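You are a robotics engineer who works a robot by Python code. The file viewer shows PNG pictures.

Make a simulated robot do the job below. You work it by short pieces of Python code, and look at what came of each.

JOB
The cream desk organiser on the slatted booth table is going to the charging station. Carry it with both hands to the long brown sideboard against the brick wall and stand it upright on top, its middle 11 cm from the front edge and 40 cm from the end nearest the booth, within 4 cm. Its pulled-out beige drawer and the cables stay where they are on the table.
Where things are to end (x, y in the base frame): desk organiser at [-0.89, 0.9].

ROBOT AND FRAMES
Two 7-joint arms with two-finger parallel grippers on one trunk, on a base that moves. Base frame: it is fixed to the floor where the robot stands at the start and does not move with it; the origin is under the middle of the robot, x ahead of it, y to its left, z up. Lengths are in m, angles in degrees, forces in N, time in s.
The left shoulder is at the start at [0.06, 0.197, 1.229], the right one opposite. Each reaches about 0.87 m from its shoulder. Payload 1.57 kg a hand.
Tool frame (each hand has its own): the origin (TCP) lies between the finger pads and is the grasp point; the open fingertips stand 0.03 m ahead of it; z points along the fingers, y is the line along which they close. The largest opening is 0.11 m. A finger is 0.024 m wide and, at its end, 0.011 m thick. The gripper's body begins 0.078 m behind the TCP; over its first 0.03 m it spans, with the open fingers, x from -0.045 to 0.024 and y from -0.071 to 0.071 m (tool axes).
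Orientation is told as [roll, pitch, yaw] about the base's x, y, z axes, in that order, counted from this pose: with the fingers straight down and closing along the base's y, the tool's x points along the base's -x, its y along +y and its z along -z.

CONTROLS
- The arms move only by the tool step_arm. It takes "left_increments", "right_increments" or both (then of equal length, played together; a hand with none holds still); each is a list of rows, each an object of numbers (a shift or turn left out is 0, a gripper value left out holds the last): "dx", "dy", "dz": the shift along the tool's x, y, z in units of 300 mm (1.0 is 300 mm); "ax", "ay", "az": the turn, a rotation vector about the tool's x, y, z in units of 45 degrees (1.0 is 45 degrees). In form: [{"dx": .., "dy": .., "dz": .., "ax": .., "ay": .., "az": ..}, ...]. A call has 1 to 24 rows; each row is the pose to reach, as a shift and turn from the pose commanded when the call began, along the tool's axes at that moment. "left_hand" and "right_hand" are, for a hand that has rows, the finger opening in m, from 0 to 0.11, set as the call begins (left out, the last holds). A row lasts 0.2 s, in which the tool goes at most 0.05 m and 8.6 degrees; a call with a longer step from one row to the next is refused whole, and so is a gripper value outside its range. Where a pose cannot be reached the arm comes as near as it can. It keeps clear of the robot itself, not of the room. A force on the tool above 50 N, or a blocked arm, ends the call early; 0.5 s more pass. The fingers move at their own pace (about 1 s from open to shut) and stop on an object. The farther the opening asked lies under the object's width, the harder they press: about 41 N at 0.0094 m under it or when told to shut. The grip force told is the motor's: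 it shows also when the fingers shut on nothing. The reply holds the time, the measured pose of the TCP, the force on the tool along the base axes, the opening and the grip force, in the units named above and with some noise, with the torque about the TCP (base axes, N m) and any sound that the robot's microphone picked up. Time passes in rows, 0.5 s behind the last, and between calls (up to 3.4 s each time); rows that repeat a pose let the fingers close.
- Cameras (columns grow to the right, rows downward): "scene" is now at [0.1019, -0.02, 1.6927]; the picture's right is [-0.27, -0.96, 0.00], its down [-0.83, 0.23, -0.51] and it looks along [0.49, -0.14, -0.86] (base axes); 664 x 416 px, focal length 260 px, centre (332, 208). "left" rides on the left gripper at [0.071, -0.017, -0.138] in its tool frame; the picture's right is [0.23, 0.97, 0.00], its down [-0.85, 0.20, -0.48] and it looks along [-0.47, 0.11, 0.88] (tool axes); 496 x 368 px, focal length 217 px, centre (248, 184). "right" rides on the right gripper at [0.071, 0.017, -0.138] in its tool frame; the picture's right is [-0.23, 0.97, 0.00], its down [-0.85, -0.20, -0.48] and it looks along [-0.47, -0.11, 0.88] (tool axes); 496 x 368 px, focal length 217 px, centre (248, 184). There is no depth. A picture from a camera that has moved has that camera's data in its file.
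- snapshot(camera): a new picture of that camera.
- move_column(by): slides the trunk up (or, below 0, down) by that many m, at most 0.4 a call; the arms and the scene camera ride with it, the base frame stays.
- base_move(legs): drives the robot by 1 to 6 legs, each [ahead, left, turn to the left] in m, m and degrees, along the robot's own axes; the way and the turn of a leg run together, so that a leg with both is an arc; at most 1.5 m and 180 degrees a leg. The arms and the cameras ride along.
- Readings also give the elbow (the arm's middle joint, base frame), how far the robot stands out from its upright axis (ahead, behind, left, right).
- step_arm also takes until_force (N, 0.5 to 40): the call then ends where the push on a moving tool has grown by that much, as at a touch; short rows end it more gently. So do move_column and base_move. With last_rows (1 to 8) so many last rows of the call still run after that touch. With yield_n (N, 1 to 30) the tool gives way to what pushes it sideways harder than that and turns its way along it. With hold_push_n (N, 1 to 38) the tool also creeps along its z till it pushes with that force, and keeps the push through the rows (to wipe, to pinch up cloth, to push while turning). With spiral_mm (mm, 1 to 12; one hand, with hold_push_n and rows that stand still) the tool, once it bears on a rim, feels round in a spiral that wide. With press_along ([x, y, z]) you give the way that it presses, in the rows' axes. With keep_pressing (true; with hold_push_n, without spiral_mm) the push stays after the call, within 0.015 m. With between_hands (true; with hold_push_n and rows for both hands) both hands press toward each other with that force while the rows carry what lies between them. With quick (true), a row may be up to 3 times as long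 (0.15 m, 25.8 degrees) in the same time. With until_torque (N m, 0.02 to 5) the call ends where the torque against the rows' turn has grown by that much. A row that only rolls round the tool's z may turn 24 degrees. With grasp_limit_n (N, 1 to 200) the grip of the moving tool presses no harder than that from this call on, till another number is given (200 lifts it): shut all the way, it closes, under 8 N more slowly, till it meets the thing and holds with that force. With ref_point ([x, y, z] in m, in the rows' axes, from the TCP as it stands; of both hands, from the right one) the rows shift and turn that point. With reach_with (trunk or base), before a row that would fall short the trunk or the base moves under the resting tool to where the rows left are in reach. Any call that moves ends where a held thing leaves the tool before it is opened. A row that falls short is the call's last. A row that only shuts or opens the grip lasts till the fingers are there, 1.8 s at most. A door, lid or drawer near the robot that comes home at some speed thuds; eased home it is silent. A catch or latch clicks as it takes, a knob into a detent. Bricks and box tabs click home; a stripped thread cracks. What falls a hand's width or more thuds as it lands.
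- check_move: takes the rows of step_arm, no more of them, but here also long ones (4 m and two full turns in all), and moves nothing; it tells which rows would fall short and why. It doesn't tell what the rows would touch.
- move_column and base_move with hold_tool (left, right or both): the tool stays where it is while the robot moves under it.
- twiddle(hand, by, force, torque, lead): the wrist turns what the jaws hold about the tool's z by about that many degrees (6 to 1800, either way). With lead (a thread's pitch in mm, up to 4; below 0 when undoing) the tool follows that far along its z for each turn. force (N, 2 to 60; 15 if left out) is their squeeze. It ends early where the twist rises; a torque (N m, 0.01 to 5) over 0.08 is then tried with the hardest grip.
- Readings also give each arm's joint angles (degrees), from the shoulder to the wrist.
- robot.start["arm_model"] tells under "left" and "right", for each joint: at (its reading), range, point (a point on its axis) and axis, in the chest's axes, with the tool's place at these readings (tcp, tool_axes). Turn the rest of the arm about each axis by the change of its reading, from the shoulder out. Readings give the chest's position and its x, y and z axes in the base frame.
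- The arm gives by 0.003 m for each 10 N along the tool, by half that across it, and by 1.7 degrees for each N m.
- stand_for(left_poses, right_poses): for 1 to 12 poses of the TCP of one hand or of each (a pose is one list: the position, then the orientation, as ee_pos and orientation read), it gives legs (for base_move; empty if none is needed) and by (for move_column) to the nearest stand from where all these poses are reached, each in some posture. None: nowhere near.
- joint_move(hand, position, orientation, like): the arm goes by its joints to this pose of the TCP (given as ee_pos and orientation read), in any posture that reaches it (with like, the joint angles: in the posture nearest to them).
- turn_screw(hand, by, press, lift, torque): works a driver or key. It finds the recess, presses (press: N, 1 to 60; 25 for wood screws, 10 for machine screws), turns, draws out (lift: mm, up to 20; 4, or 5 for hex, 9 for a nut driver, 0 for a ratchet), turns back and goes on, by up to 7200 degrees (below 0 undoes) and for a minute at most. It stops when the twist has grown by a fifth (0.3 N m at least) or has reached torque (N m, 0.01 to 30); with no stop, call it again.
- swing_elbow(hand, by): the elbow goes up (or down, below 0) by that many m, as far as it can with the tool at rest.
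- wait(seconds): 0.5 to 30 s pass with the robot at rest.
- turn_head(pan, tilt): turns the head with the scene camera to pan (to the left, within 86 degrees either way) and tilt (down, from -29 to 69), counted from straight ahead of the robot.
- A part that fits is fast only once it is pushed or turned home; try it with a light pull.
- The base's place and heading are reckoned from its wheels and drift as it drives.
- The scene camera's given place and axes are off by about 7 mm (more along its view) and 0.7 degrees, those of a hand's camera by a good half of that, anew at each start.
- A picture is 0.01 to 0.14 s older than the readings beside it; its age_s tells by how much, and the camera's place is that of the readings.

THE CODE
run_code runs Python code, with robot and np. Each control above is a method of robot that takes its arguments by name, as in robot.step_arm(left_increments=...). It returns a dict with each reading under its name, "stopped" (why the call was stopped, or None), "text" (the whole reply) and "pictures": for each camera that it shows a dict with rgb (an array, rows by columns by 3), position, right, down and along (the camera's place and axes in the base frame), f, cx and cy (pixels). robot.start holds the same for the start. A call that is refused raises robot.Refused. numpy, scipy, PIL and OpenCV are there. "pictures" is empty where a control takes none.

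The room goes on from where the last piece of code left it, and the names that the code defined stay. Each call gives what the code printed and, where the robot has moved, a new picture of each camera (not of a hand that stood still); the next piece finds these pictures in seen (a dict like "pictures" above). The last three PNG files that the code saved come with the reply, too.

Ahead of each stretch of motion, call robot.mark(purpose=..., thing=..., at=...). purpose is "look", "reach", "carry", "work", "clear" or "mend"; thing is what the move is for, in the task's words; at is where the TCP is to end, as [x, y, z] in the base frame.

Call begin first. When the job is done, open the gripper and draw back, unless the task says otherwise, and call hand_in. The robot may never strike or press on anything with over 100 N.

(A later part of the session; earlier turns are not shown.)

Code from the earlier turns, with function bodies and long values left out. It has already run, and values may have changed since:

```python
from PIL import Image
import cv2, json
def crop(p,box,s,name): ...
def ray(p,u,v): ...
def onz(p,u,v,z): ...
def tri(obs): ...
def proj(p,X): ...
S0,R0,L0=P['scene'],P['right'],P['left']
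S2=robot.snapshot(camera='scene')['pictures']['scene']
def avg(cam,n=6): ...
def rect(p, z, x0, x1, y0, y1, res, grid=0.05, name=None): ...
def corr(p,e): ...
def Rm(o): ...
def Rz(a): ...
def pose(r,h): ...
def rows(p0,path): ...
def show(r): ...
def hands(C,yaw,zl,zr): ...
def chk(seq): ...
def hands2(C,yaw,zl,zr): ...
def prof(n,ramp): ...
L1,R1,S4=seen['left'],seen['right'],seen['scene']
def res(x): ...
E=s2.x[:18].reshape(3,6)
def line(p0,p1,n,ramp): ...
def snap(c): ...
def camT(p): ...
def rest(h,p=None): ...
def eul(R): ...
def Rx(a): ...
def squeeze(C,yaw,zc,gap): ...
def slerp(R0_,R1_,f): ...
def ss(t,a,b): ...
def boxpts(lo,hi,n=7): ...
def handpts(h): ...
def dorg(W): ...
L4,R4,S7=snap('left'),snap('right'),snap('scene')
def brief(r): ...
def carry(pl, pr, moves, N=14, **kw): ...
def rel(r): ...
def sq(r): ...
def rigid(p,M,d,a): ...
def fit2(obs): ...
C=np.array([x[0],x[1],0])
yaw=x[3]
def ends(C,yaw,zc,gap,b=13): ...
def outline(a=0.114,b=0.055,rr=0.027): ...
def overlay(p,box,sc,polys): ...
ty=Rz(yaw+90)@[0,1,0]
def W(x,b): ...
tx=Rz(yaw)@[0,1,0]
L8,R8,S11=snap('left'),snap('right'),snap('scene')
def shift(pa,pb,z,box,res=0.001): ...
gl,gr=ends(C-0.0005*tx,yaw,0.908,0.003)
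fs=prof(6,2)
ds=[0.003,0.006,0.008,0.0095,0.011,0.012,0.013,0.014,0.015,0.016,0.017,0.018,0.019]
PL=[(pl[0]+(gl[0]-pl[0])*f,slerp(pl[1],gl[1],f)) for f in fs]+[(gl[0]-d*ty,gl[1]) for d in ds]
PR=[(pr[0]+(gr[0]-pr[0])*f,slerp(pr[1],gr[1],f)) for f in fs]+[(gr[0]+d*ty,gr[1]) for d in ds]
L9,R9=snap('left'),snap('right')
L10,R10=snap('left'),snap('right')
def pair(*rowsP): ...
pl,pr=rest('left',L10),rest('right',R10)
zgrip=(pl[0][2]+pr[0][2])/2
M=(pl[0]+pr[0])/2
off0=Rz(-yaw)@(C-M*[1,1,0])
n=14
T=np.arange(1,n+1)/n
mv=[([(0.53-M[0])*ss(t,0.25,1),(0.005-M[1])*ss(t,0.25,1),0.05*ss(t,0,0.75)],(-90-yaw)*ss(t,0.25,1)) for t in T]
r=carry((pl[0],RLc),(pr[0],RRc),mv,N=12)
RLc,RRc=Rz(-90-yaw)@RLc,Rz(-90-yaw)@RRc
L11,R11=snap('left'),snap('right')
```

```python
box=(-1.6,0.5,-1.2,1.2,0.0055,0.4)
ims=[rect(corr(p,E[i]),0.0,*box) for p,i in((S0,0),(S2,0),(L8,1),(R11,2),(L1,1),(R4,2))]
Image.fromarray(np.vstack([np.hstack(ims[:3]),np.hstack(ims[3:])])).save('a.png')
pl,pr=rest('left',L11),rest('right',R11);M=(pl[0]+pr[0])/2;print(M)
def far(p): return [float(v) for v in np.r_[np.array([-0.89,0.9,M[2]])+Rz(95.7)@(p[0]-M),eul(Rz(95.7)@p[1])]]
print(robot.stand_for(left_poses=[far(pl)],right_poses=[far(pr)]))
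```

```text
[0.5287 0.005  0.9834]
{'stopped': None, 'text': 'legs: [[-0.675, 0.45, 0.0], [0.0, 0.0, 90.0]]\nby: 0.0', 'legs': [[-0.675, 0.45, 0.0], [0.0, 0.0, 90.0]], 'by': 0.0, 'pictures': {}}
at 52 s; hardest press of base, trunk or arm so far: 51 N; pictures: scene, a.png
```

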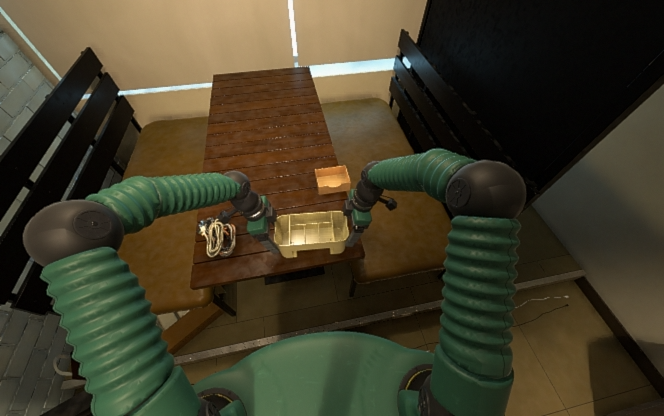

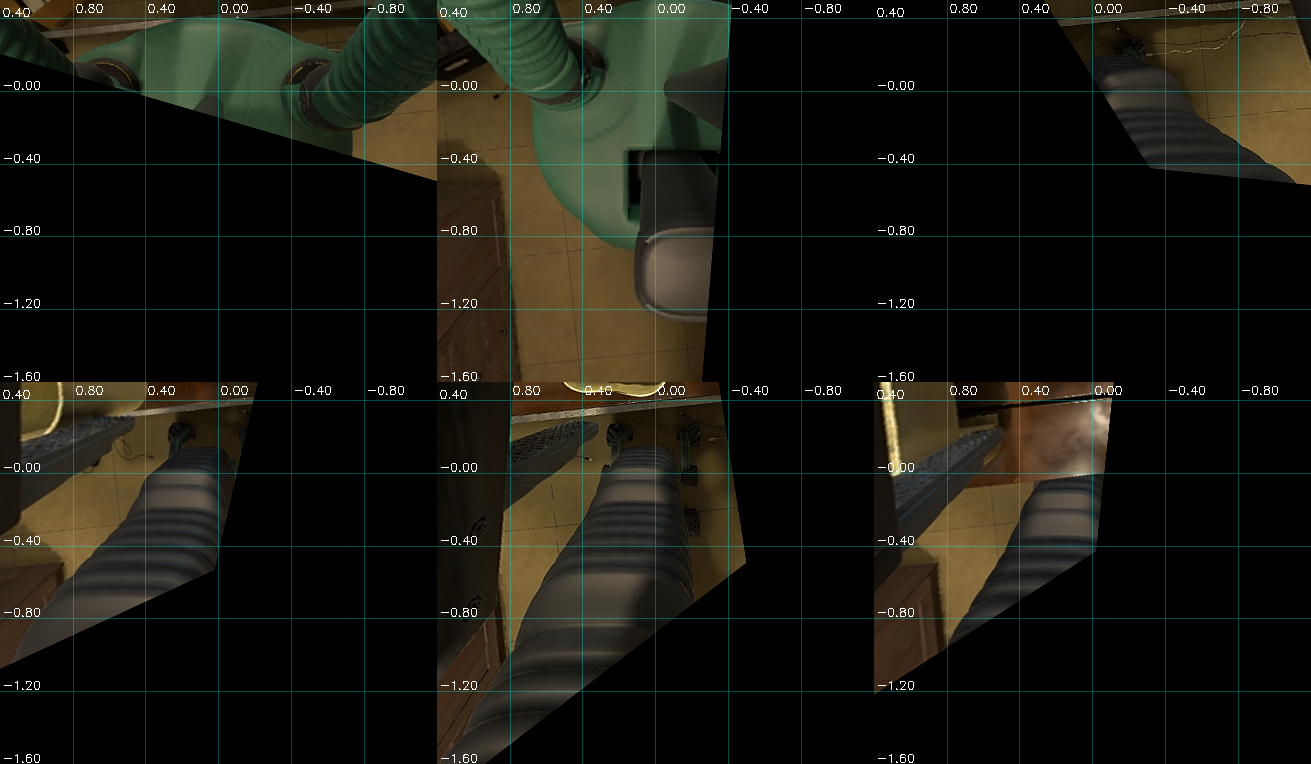

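```python
robot.mark(purpose="carry",thing="cream desk organiser",at=[-0.89,0.9,0.88])
def leg(b,g):
    th=np.radians(g[2]-b[2]);d=(Rz(-b[2])@[g[0]-b[0],g[1]-b[1],0])
    k=np.sinc(th/2/np.pi);v=Rz(-np.degrees(th)/2)@d/k
    return [float(v[0]),float(v[1]),float(np.degrees(th))]
b0=np.array(r['robot x, y, heading']);Mr=Rz(-b0[2])@(M-[b0[0],b0[1],0]);H=95.7
Bf=np.array([-0.89,0.9,0])-Rz(H)@(Mr*[1,1,0]);Bpre=Bf-Rz(H)@[0.22,0,0];print(Mr,Bf,Bpre)
g1=[-0.32,0.02,14];l1=leg(b0,g1);print(l1)
r=robot.base_move(legs=[l1]);brief(r);print(sq(r))
b1=np.array(r['robot x, y, heading'])
if r['stopped'] is None and min(sq(r))>8 and np.linalg.norm(b1[:2]-g1[:2])<0.018:
    l2=leg(b1,[Bpre[0],Bpre[1],H]);print(l2)
    r=robot.base_move(legs=[l2]);brief(r);print(sq(r))
```

```text
[0.527  0.0043 0.9834] [-0.8334  0.3761  0.    ] [-0.8115  0.1572  0.    ]
[-0.31808108042720895, 0.056164906723427464, 14.2]
stopped: None
t: 54.1
left_ee_pos: [0.1546, 0.2638, 0.9818]
left_orientation: [-0.3, -12.1, -75.8]
left_wrist_force: [-1.5, 12.0, -1.4]
left_torque: [0.31, 0.18, 0.13]
left_grip_width: 0.0887
left_joint angles: [29.1, 52.6, 44.3, 96.5, -31.6, 44.7, -64.9]
right_ee_pos: [0.2142, 0.029, 0.9836]
right_orientation: [0.5, -12.1, 103.9]
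right_wrist_force: [1.9, -11.7, -0.2]
right_torque: [-0.28, -0.18, 0.2]
right_grip_width: 0.0885
right_joint angles: [13.4, 45.1, 23.3, 96.3, -6.5, 40.6, -81.5]
robot x, y, heading: [-0.328, 0.0134, 14.4]
stands out: [0.59, 0.298, 0.377, 0.301]
chest position: [-0.3223, 0.0151, 1.2303]
hardest press of base, trunk or arm so far: 51 N
stops so far: 2, the hardest at 55 N
(np.float64(12.0102615206539), np.float64(11.806012111802282))
[-0.17335243553812638, 0.5213349619278856, 81.3]
stopped: None
t: 58.1
left_ee_pos: [-0.9553, 0.6963, 0.984]
left_orientation: [-0.1, -12.0, 1.9]
left_wrist_force: [-11.8, 1.5, -1.0]
left_torque: [-0.02, 0.37, 0.14]
left_grip_width: 0.0888
left_joint angles: [29.1, 52.3, 44.3, 96.9, -31.6, 44.4, -64.7]
right_ee_pos: [-0.7111, 0.7041, 0.984]
right_orientation: [0.5, -12.2, -178.2]
right_wrist_force: [12.9, -0.6, 0.2]
right_torque: [0.05, -0.35, 0.19]
right_grip_width: 0.0885
right_joint angles: [13.5, 45.1, 23.4, 96.3, -6.5, 40.8, -81.7]
robot x, y, heading: [-0.8097, 0.175, 92.1]
stands out: [0.588, 0.328, 0.375, 0.302]
chest position: [-0.8107, 0.1782, 1.2288]
hardest press of base, trunk or arm so far: 51 N
stops so far: 2, the hardest at 55 N
cut short: leg 1
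(np.float64(11.7460981215442), np.float64(12.87426970002623))
at 58 s; hardest press of base, trunk or arm so far: 51 N; pictures: scene, right, left
```

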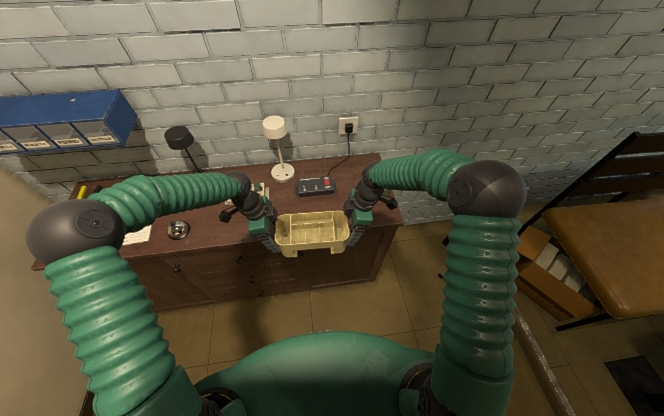

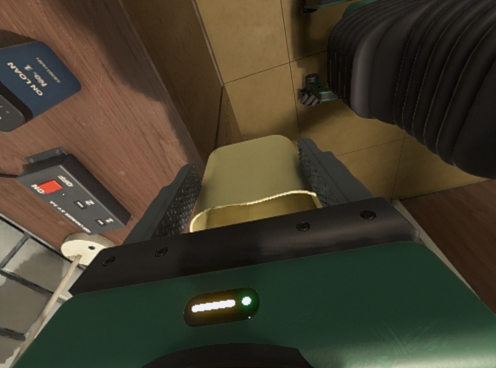

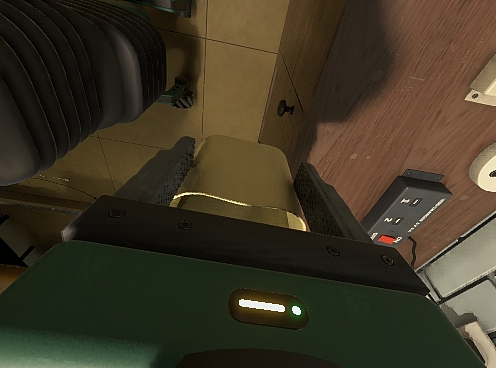

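```python
L12,R12,S12=snap('left'),snap('right'),snap('scene')
Lc,Rc,Sc=corr(L12,E[1]),corr(R12,E[2]),corr(S12,E[0])
def redc(p,box):
    a=p['rgb'][box[1]:box[3],box[0]:box[2]].astype(float);m=(a[...,0]>150)&(a[...,0]>1.9*a[...,1]);v,u=np.nonzero(m);return u.mean()+box[0]+.5,v.mean()+box[1]+.5
o=[(Lc,*redc(L12,(372,228,400,250))),(Rc,*redc(R12,(32,175,66,200))),(Sc,*redc(S12,(320,176,334,190)))]
print([k[1:] for k in o],tri(o),tri(o[:2]))
pl,pr=rest('left',L12),rest('right',R12);M=(pl[0]+pr[0])/2;print(M)
Image.fromarray(np.hstack([rect(p,0.79,-1.25,-0.42,0.7,1.28,0.0012,0.1) for p in(Sc,Lc,Rc)])).save('a.png')
crop(S12,(220,130,430,290),6,'b.png')
```

```text
[(np.float64(386.5121951219512), np.float64(239.7439024390244)), (np.float64(50.53468208092485), np.float64(186.72543352601156)), (np.float64(326.9), np.float64(182.1))] (array([-0.7699,  1.0193,  0.8376]), [0.0014, 0.0013, 0.0004]) (array([-0.7701,  1.0194,  0.8377]), [0.0013, 0.0013])
[-0.8312  0.7018  0.9833]
at 58 s; hardest press of base, trunk or arm so far: 51 N; pictures: a.png, b.png
```

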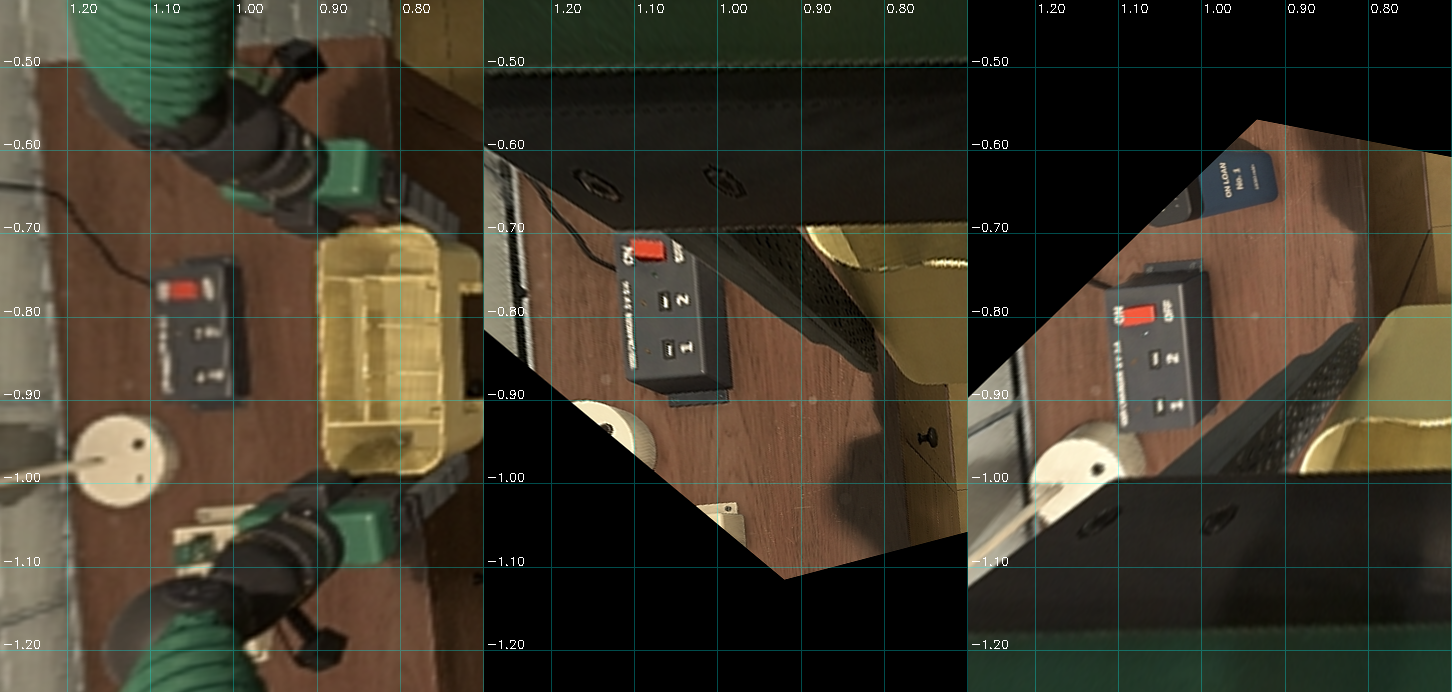

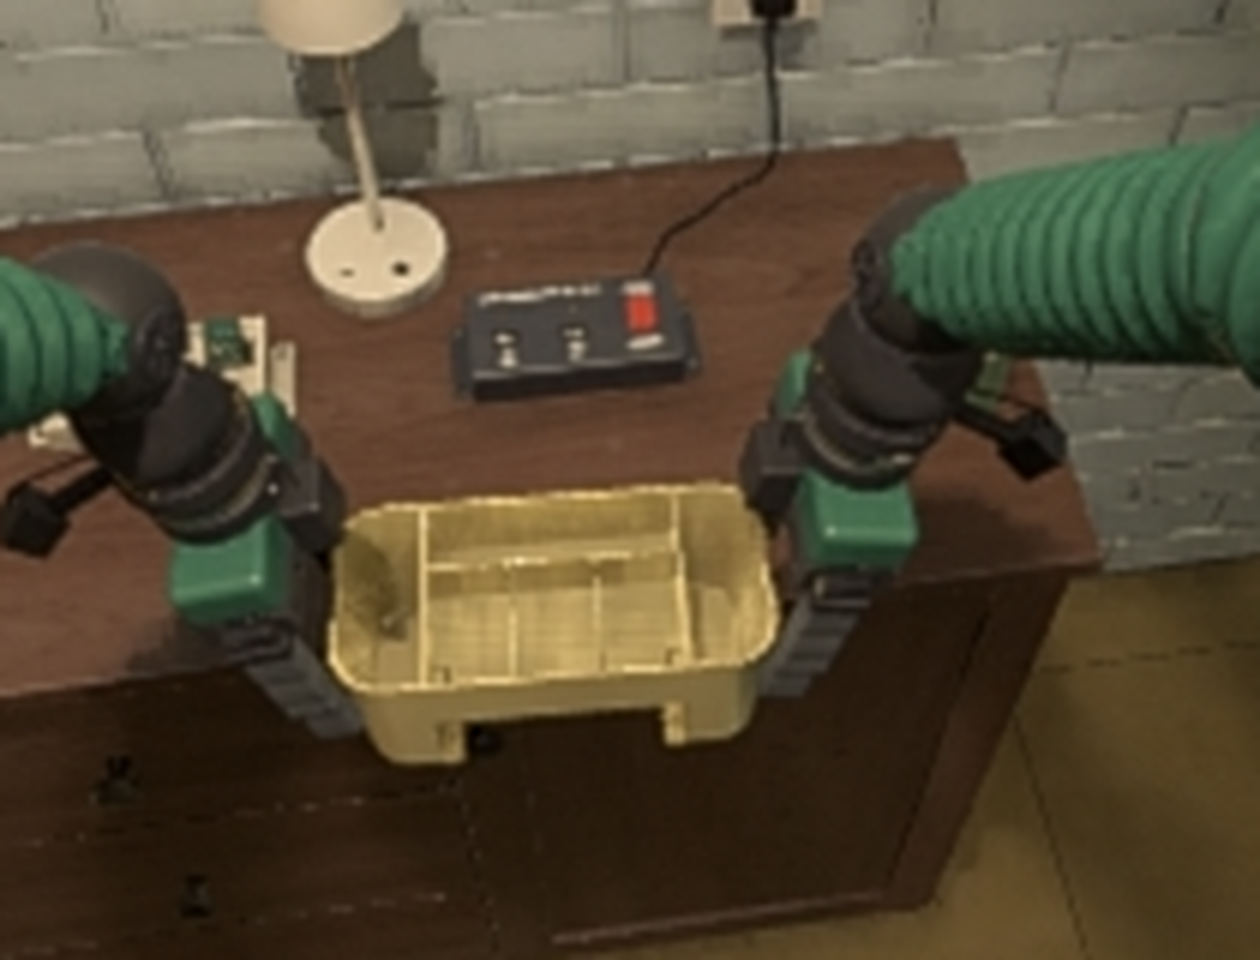

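```python
for z in(0.79,0.80,0.81):
    K=onz(Sc,403.5,223.8,z);Kb=onz(Sc,379.3,153.3,z);Kf=onz(Sc,220,246.2,z);Kf2=onz(Sc,135,257.5,z)
    u=(K-Kf)/np.linalg.norm(K-Kf);nrm=np.array([-u[1],u[0],0])
    print(z,K,np.degrees(np.arctan2(u[1],u[0])),np.degrees(np.arctan2(*(Kb-K)[[1,0]])),np.linalg.norm(Kb-K),'target',K-0.4*u+0.11*nrm)
# height of the top from the wood grain seen by both hand cameras and from the charger's foot
Image.fromarray(np.hstack([rect(p,0.80,-1.0,-0.62,0.75,1.12,0.0008,0.05) for p in(Sc,Lc,Rc)])).save('a.png')
```

```text
0.79 [-0.4647  0.8181  0.79  ] 4.624689865451259 94.14736743067068 0.41762395725709806 target [-0.8722  0.8955  0.79  ]
0.8 [-0.4684  0.8122  0.8   ] 4.624689865451246 94.14736743067068 0.4130373975278893 target [-0.8759  0.8896  0.8   ]
0.81 [-0.4721  0.8063  0.81  ] 4.62468986545126 94.14736743067068 0.40845083779868013 target [-0.8797  0.8837  0.81  ]
at 58 s; hardest press of base, trunk or arm so far: 51 N; pictures: a.png
```

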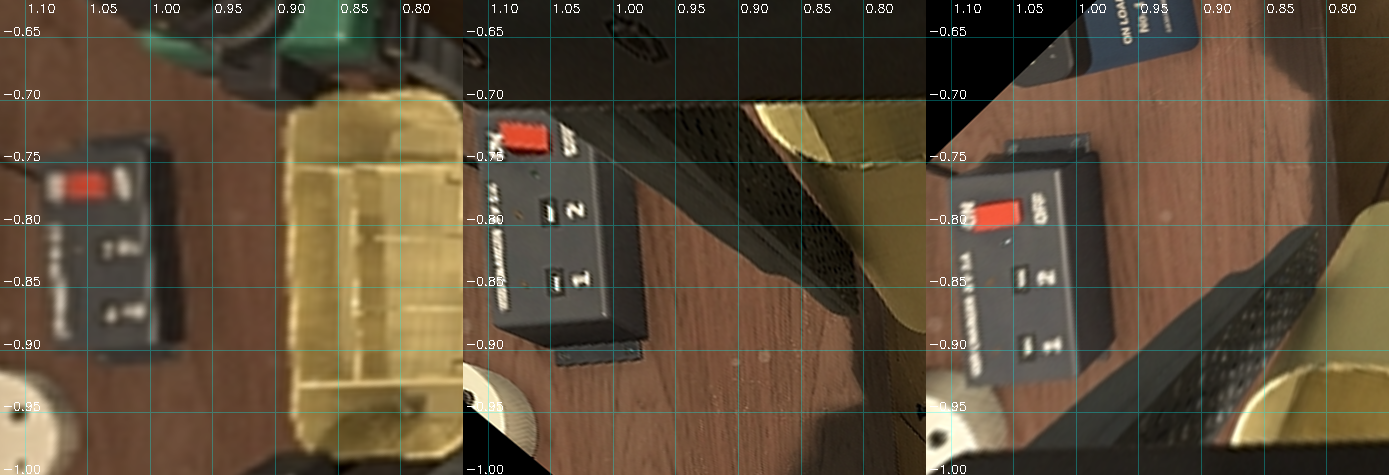

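```python
b=np.array(r['robot x, y, heading']);Mr=Rz(-b[2])@(M-[b[0],b[1],0]);H=94.6
Tg=np.array([-0.877,0.891,0]);Bf=Tg-Rz(H)@(Mr*[1,1,0]);l3=leg(b,[Bf[0],Bf[1],H]);print(Mr,l3)
robot.mark(purpose="carry",thing="cream desk organiser",at=[-0.877,0.891,0.885])
r=robot.base_move(legs=[l3]);brief(r);print(sq(r))
L13,R13,S13=snap('left'),snap('right'),snap('scene')
Lc,Rc,Sc=corr(L13,E[1]),corr(R13,E[2]),corr(S13,E[0])
pl,pr=rest('left',L13),rest('right',R13);M=(pl[0]+pr[0])/2;oy=np.degrees(np.arctan2(*(pr[0]-pl[0])[[1,0]]));print(M,oy)
ims=[]
for p in(Sc,Lc,Rc):
    im=rect(p,0.80,-1.25,-0.42,0.7,1.28,0.0012,0.1)
    cv2.polylines(im,[np.array([[(1.28-k[1])/0.0012,(-0.42-k[0])/0.0012] for k in M+outline()@Rz(oy).T]).astype(np.int32)],True,(255,0,0),1);ims.append(im)
Image.fromarray(np.hstack(ims)).save('a.png')
crop(S13,(200,170,440,320),6,'b.png')
```

```text
[0.5272 0.0022 0.9833] [0.19166941101959978, 0.01168016234771887, 2.5]
stopped: None
t: 60.1
left_ee_pos: [-0.998, 0.8796, 0.9819]
left_orientation: [-0.1, -12.0, 4.2]
left_wrist_force: [-11.9, 1.3, -0.6]
left_torque: [-0.03, 0.33, 0.12]
left_grip_width: 0.0888
left_joint angles: [29.2, 52.3, 44.4, 97.0, -31.6, 44.3, -64.8]
right_ee_pos: [-0.7553, 0.8971, 0.9837]
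right_orientation: [0.6, -12.1, -176.0]
right_wrist_force: [11.7, -0.9, -0.6]
right_torque: [0.0, -0.38, 0.24]
right_grip_width: 0.0888
right_joint angles: [13.4, 45.1, 23.4, 96.3, -6.5, 40.8, -81.6]
robot x, y, heading: [-0.8323, 0.3609, 94.1]
stands out: [0.589, 0.328, 0.377, 0.301]
chest position: [-0.8332, 0.3683, 1.2299]
hardest press of base, trunk or arm so far: 51 N
stops so far: 2, the hardest at 55 N
(np.float64(11.779806594625317), np.float64(11.600220084370463))
[-0.8763  0.8899  0.9825] 3.9649565213130864
at 60 s; hardest press of base, trunk or arm so far: 51 N; pictures: scene, right, left, a.png, b.png
```

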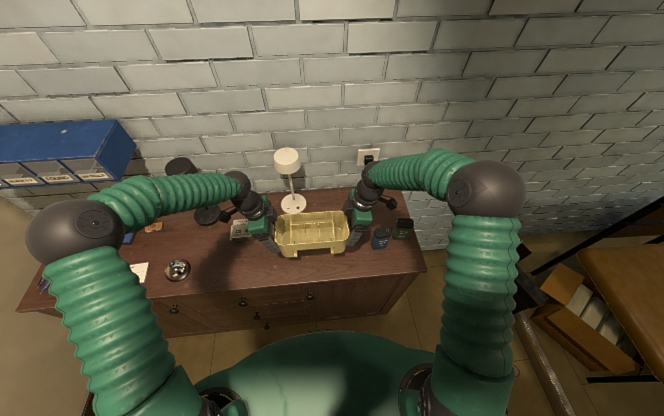

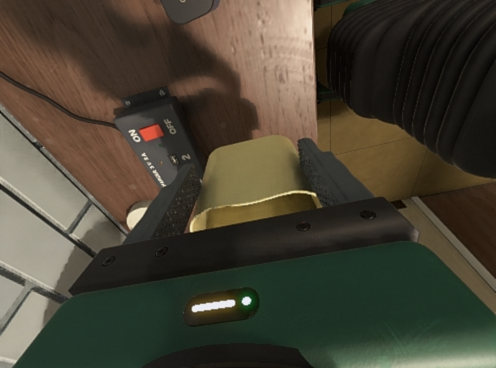

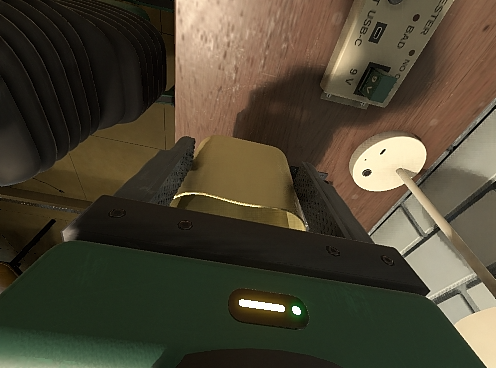

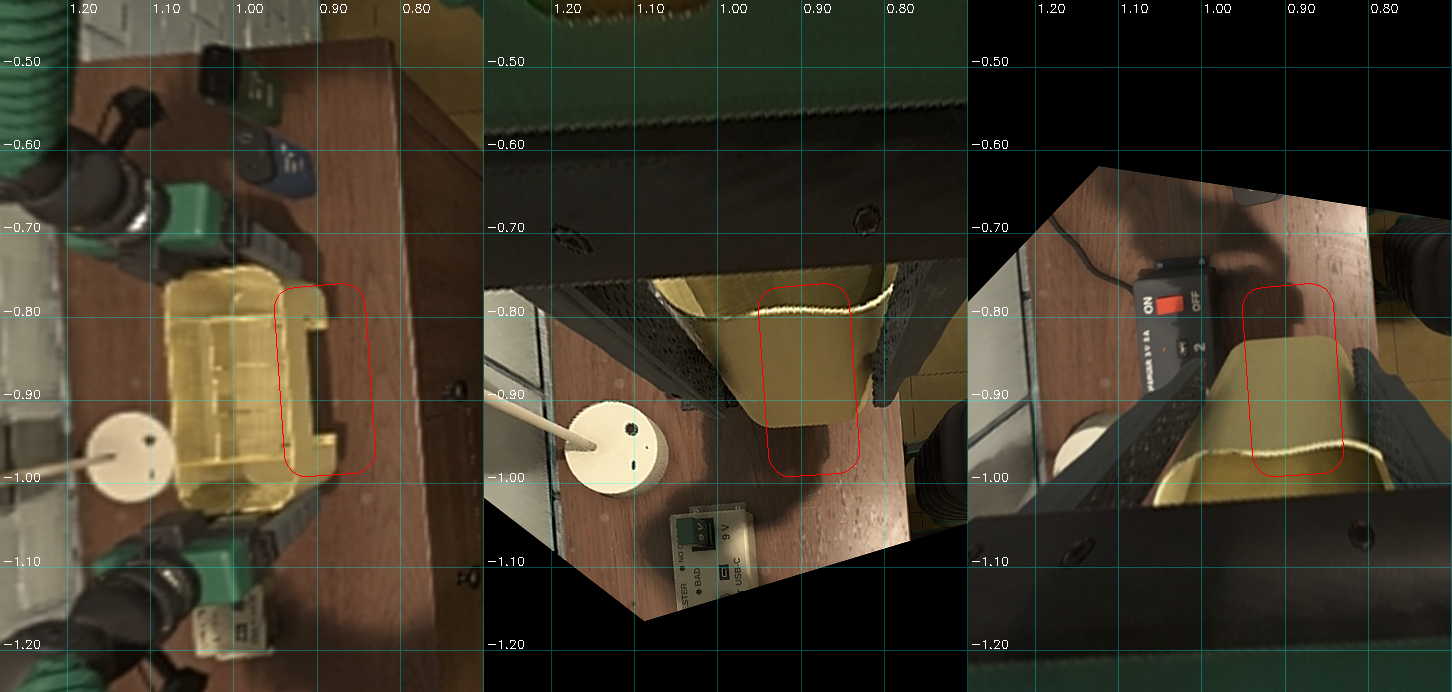

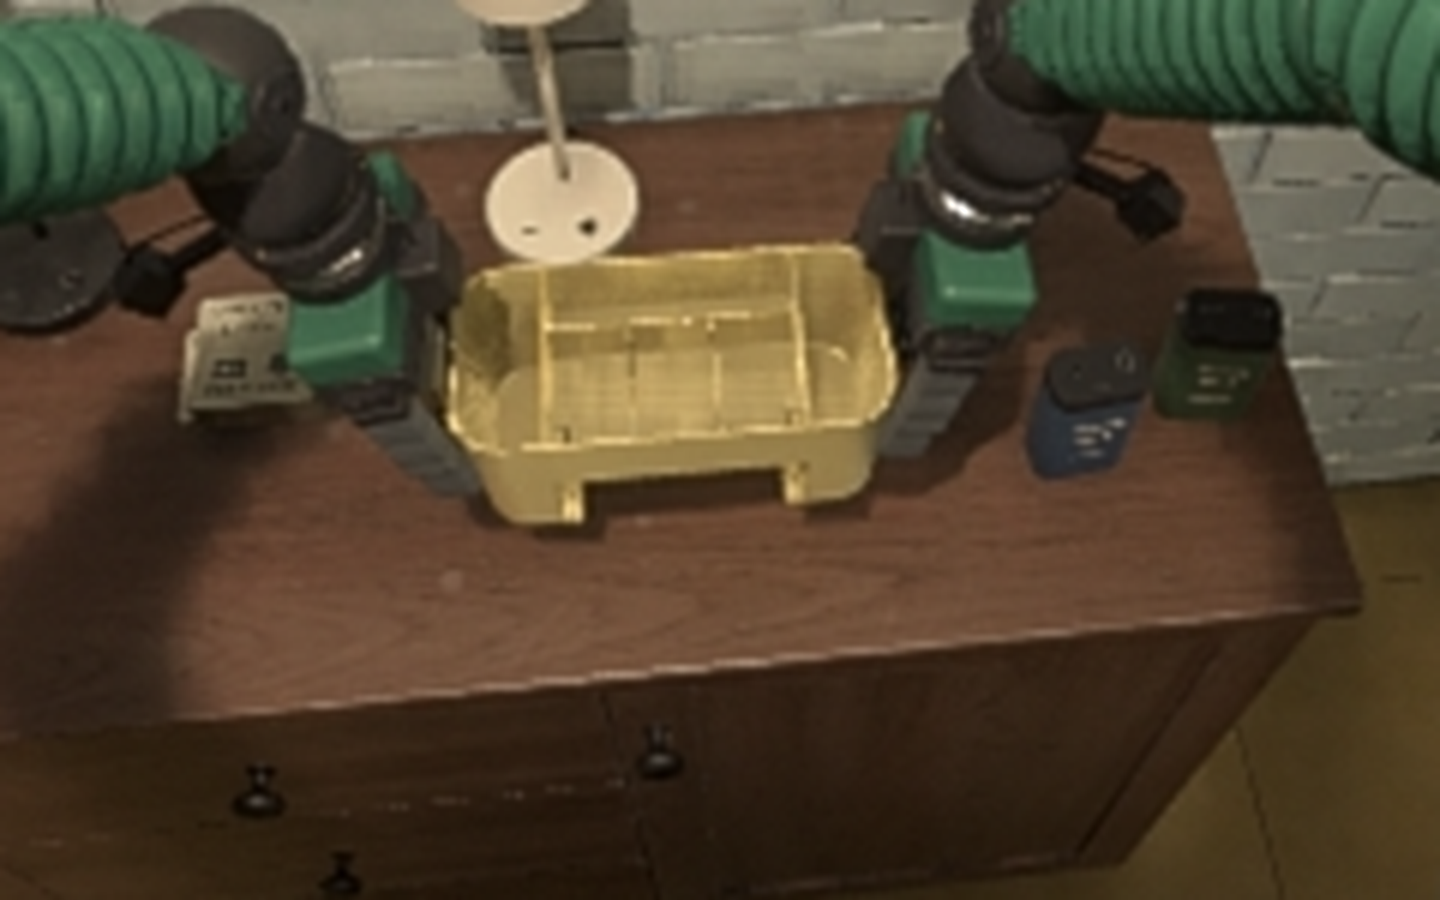

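```python
K=onz(Sc,426.8,270.6,0.8);Kf=onz(Sc,200,293.3,0.8);u=(K-Kf)/np.linalg.norm(K-Kf);nrm=np.array([-u[1],u[0],0])
de,df=(K-M)@u,(M-K)@nrm
dfh=[(M-onz(Lc,175,80,0.8))@nrm,(M-onz(Rc,316,80,0.8))@nrm];ey=np.degrees(np.arctan2(u[1],u[0]))
print('end',de,'front',df,dfh,ey)
d=u*np.clip(de-0.402,-.01,.01)+nrm*np.clip(0.11-np.mean([df]+dfh),-.01,.005);da=float(np.clip(ey-oy,-2,2));print(d,da)
Rl,Rr=Rz(oy+90)@RLc,Rz(oy+90)@RRc
robot.mark(purpose="carry",thing="cream desk organiser",at=[float(M[0]+d[0]),float(M[1]+d[1]),0.885])
dz=(zgrip-0.048+0.011)-M[2]
r=carry((pl[0],Rl),(pr[0],Rr),[((d+[0,0,dz])*f,da*f) for f in prof(12,4)],N=12);brief(r);print(sq(r))
Rl,Rr=Rz(da)@Rl,Rz(da)@Rr
if r['stopped'] is None and r['left_wrist_force'][2]+r['right_wrist_force'][2]<2:
    pl,pr=pose(r,'left'),pose(r,'right')
    r=carry((pl[0],Rl),(pr[0],Rr),[([0,0,-0.0015*k],0) for k in range(1,13)],N=12,until_force=4);brief(r);print(sq(r))
```

```text
end 0.4016826033592452 front 0.10774500021466941 [np.float64(0.10528385334252785), np.float64(0.10495064403816816)] 4.66828605478448
[-0.0006  0.004   0.    ] 0.7033295334713938
stopped: None
t: 63.1
left_ee_pos: [-0.9967, 0.8823, 0.8969]
left_orientation: [0.0, -11.9, 4.8]
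left_wrist_force: [-10.8, -0.9, -0.4]
left_torque: [0.1, 0.36, 0.11]
left_grip_width: 0.0888
left_joint angles: [24.2, 62.2, 37.0, 93.8, -36.0, 35.9, -63.4]
right_ee_pos: [-0.7559, 0.9021, 0.8988]
right_orientation: [0.4, -12.0, -175.5]
right_wrist_force: [11.8, 0.1, -0.9]
right_torque: [-0.07, -0.33, 0.04]
right_grip_width: 0.0888
right_joint angles: [11.2, 57.1, 20.5, 92.4, -9.4, 32.9, -82.3]
robot x, y, heading: [-0.8323, 0.3609, 94.1]
stands out: [0.594, 0.328, 0.369, 0.3]
chest position: [-0.8322, 0.3663, 1.2291]
hardest press of base, trunk or arm so far: 51 N
stops so far: 2, the hardest at 55 N
(np.float64(10.840238922416052), np.float64(11.76106449562042))
stopped: stopped in row 11 (left hand): the force on the tool changed by as much as was asked; the commanded pose now lies on the row's line, as far along as the tool got
t: 65.7
left_ee_pos: [-0.9982, 0.8809, 0.8827]
left_orientation: [-0.2, -11.9, 5.0]
left_wrist_force: [-1.7, 0.4, -0.3]
left_torque: [0.0, 0.06, 0.0]
left_grip_width: 0.0887
left_joint angles: [23.4, 63.8, 35.8, 93.1, -36.5, 34.8, -63.3]
right_ee_pos: [-0.7548, 0.9023, 0.8849]
right_orientation: [0.5, -11.7, -175.3]
right_wrist_force: [1.5, -0.8, -1.2]
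right_torque: [-0.01, -0.09, 0.01]
right_grip_width: 0.0881
right_joint angles: [10.6, 59.0, 19.9, 91.5, -9.8, 31.9, -82.2]
robot x, y, heading: [-0.8323, 0.3608, 94.1]
stands out: [0.593, 0.328, 0.367, 0.298]
chest position: [-0.8321, 0.3663, 1.2291]
hardest press of base, trunk or arm so far: 51 N
stops so far: 2, the hardest at 55 N
stopped in row 11 (left hand): the force on the tool changed by as much as was asked; the commanded pose now lies on the row's line, as far along as the tool got
(np.float64(1.6610677794758772), np.float64(1.413307250823395))
at 66 s; hardest press of base, trunk or arm so far: 51 N; pictures: scene, right, left
```

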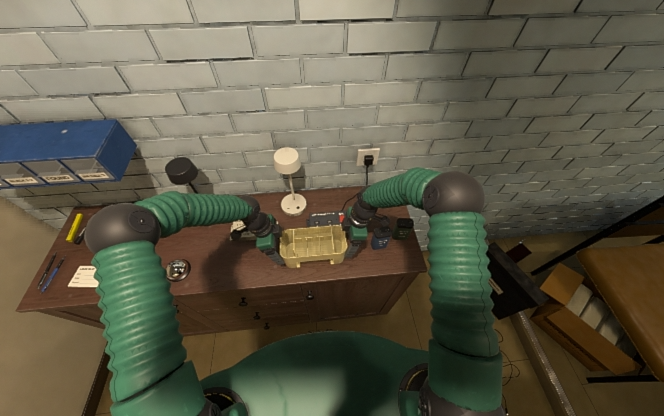

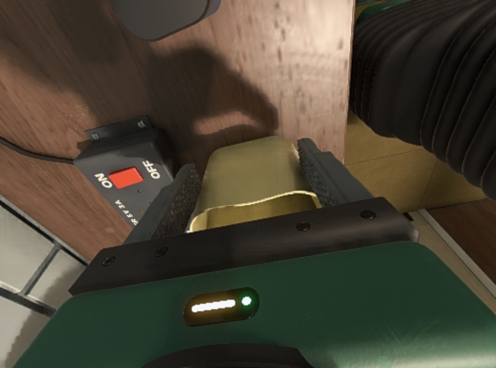

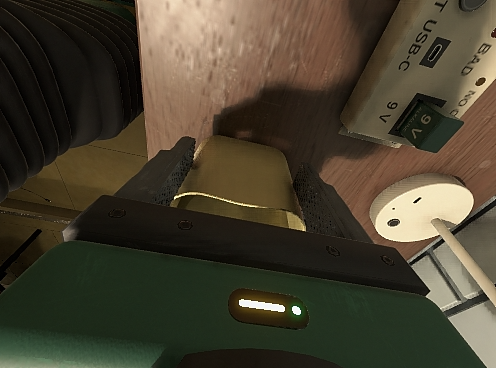

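```python
pl,pr=rest('left'),rest('right')
n=16;T=np.arange(1,n+1)/n
def away(p,sg): return [(p[0]+sg*u*0.02*ss(t,0,0.35)+np.array([0,0,0.14])*ss(t,0.22,0.95)-nrm*0.09*ss(t,0.5,1),p[1]) for t in T]
PL,PR=away(pl,-1),away(pr,1)
print(robot.check_move(left_increments=rows(pl,PL),right_increments=rows(pr,PR))['text'])
robot.mark(purpose="clear",thing="cream desk organiser",at=[float(v) for v in PR[-1][0]])
r=robot.step_arm(left_increments=rows(pl,PL),right_increments=rows(pr,PR),left_hand=0.11,right_hand=0.11);brief(r)
S14=snap('scene');crop(S14,(220,190,440,310),6,'b.png')
```

```text
every row is in reach
stopped: None
t: 69.6
left_ee_pos: [-1.0111, 0.789, 1.0227]
left_orientation: [-0.2, -11.9, 5.0]
left_wrist_force: [0.0, 0.4, -0.1]
left_torque: [0.0, 0.0, 0.01]
left_grip_width: 0.11
left_joint angles: [41.5, 36.6, 50.2, 118.6, -25.3, 38.2, -66.7]
right_ee_pos: [-0.7265, 0.8129, 1.0259]
right_orientation: [0.6, -11.7, -175.3]
right_wrist_force: [0.2, 0.4, 0.1]
right_torque: [-0.01, 0.01, 0.03]
right_grip_width: 0.1098
right_joint angles: [23.1, 29.3, 29.0, 117.4, -3.3, 36.5, -85.2]
robot x, y, heading: [-0.8323, 0.3608, 94.1]
stands out: [0.513, 0.329, 0.381, 0.309]
chest position: [-0.8327, 0.3642, 1.2304]
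hardest press of base, trunk or arm so far: 51 N
stops so far: 2, the hardest at 55 N
at 70 s; hardest press of base, trunk or arm so far: 51 N; pictures: scene, right, left, b.png
```

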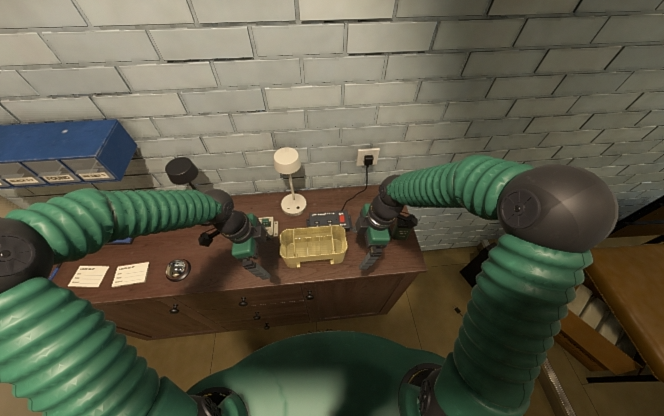

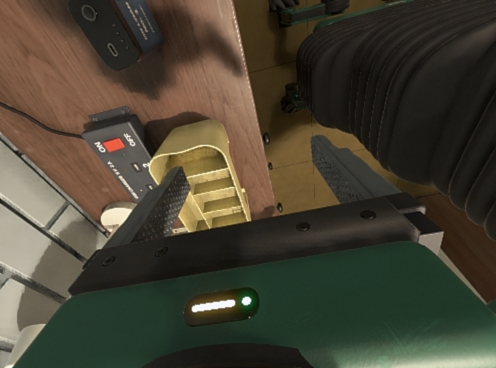

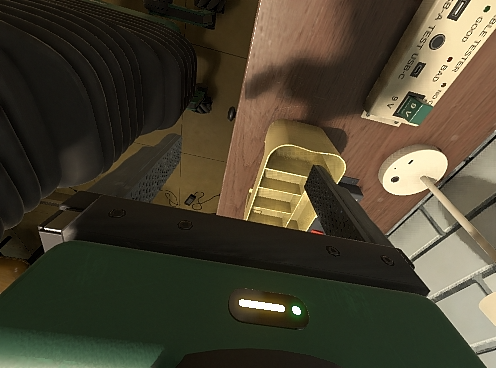

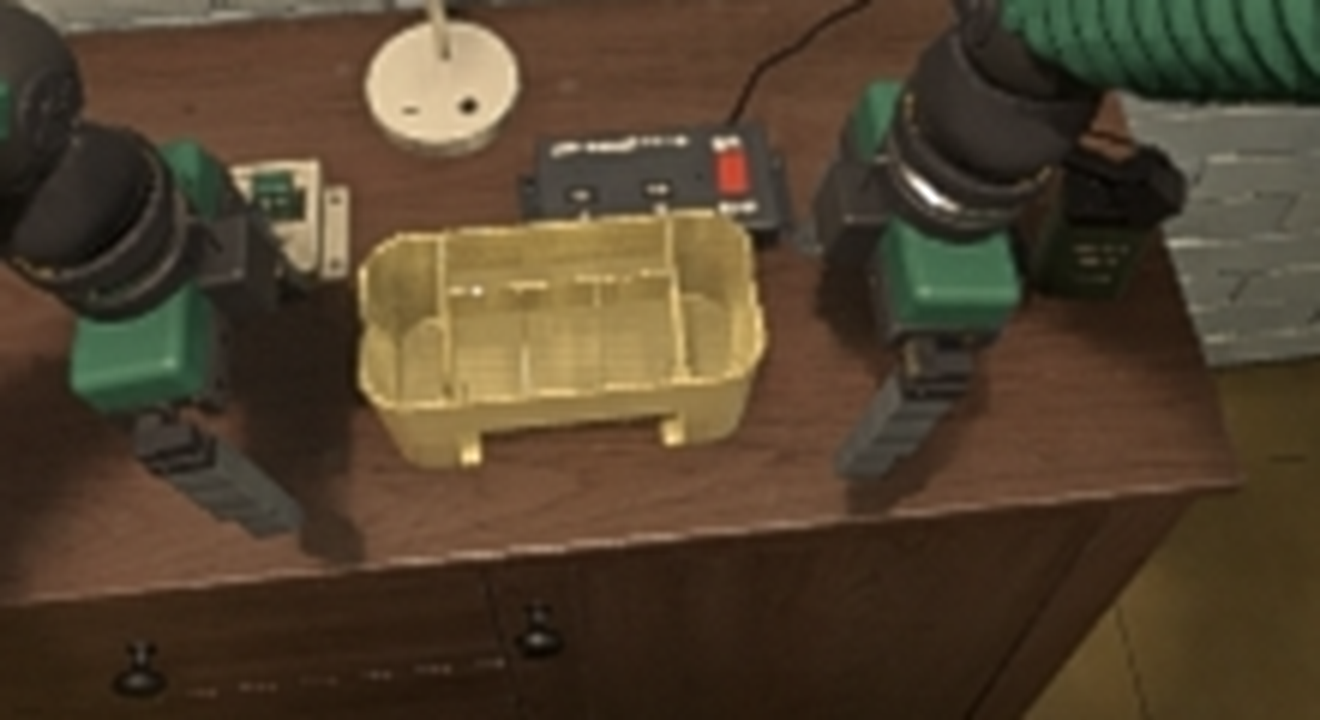

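```python
Sc=corr(S14,E[0])
Q=np.array([onz(Sc,220+a/6,190+b/6,0.896) for a,b in((441,233),(449,398),(668,217),(682,381))]);c=Q.mean(0)
K=onz(Sc,220+1241/6,190+482/6,0.8);Kf=onz(Sc,220,190+607/6,0.8);u=(K-Kf)/np.linalg.norm(K-Kf);nrm=np.array([-u[1],u[0],0])
print(c,'from end %.3f, from front %.3f'%((K-c)@u,(c-K)@nrm))
```

```text
[-0.8754  0.8928  0.896 ] from end 0.401, from front 0.111
at 70 s; hardest press of base, trunk or arm so far: 51 N; pictures: none, as the robot has not moved
```

Request:
hand_in()

```text
Handed in.
```

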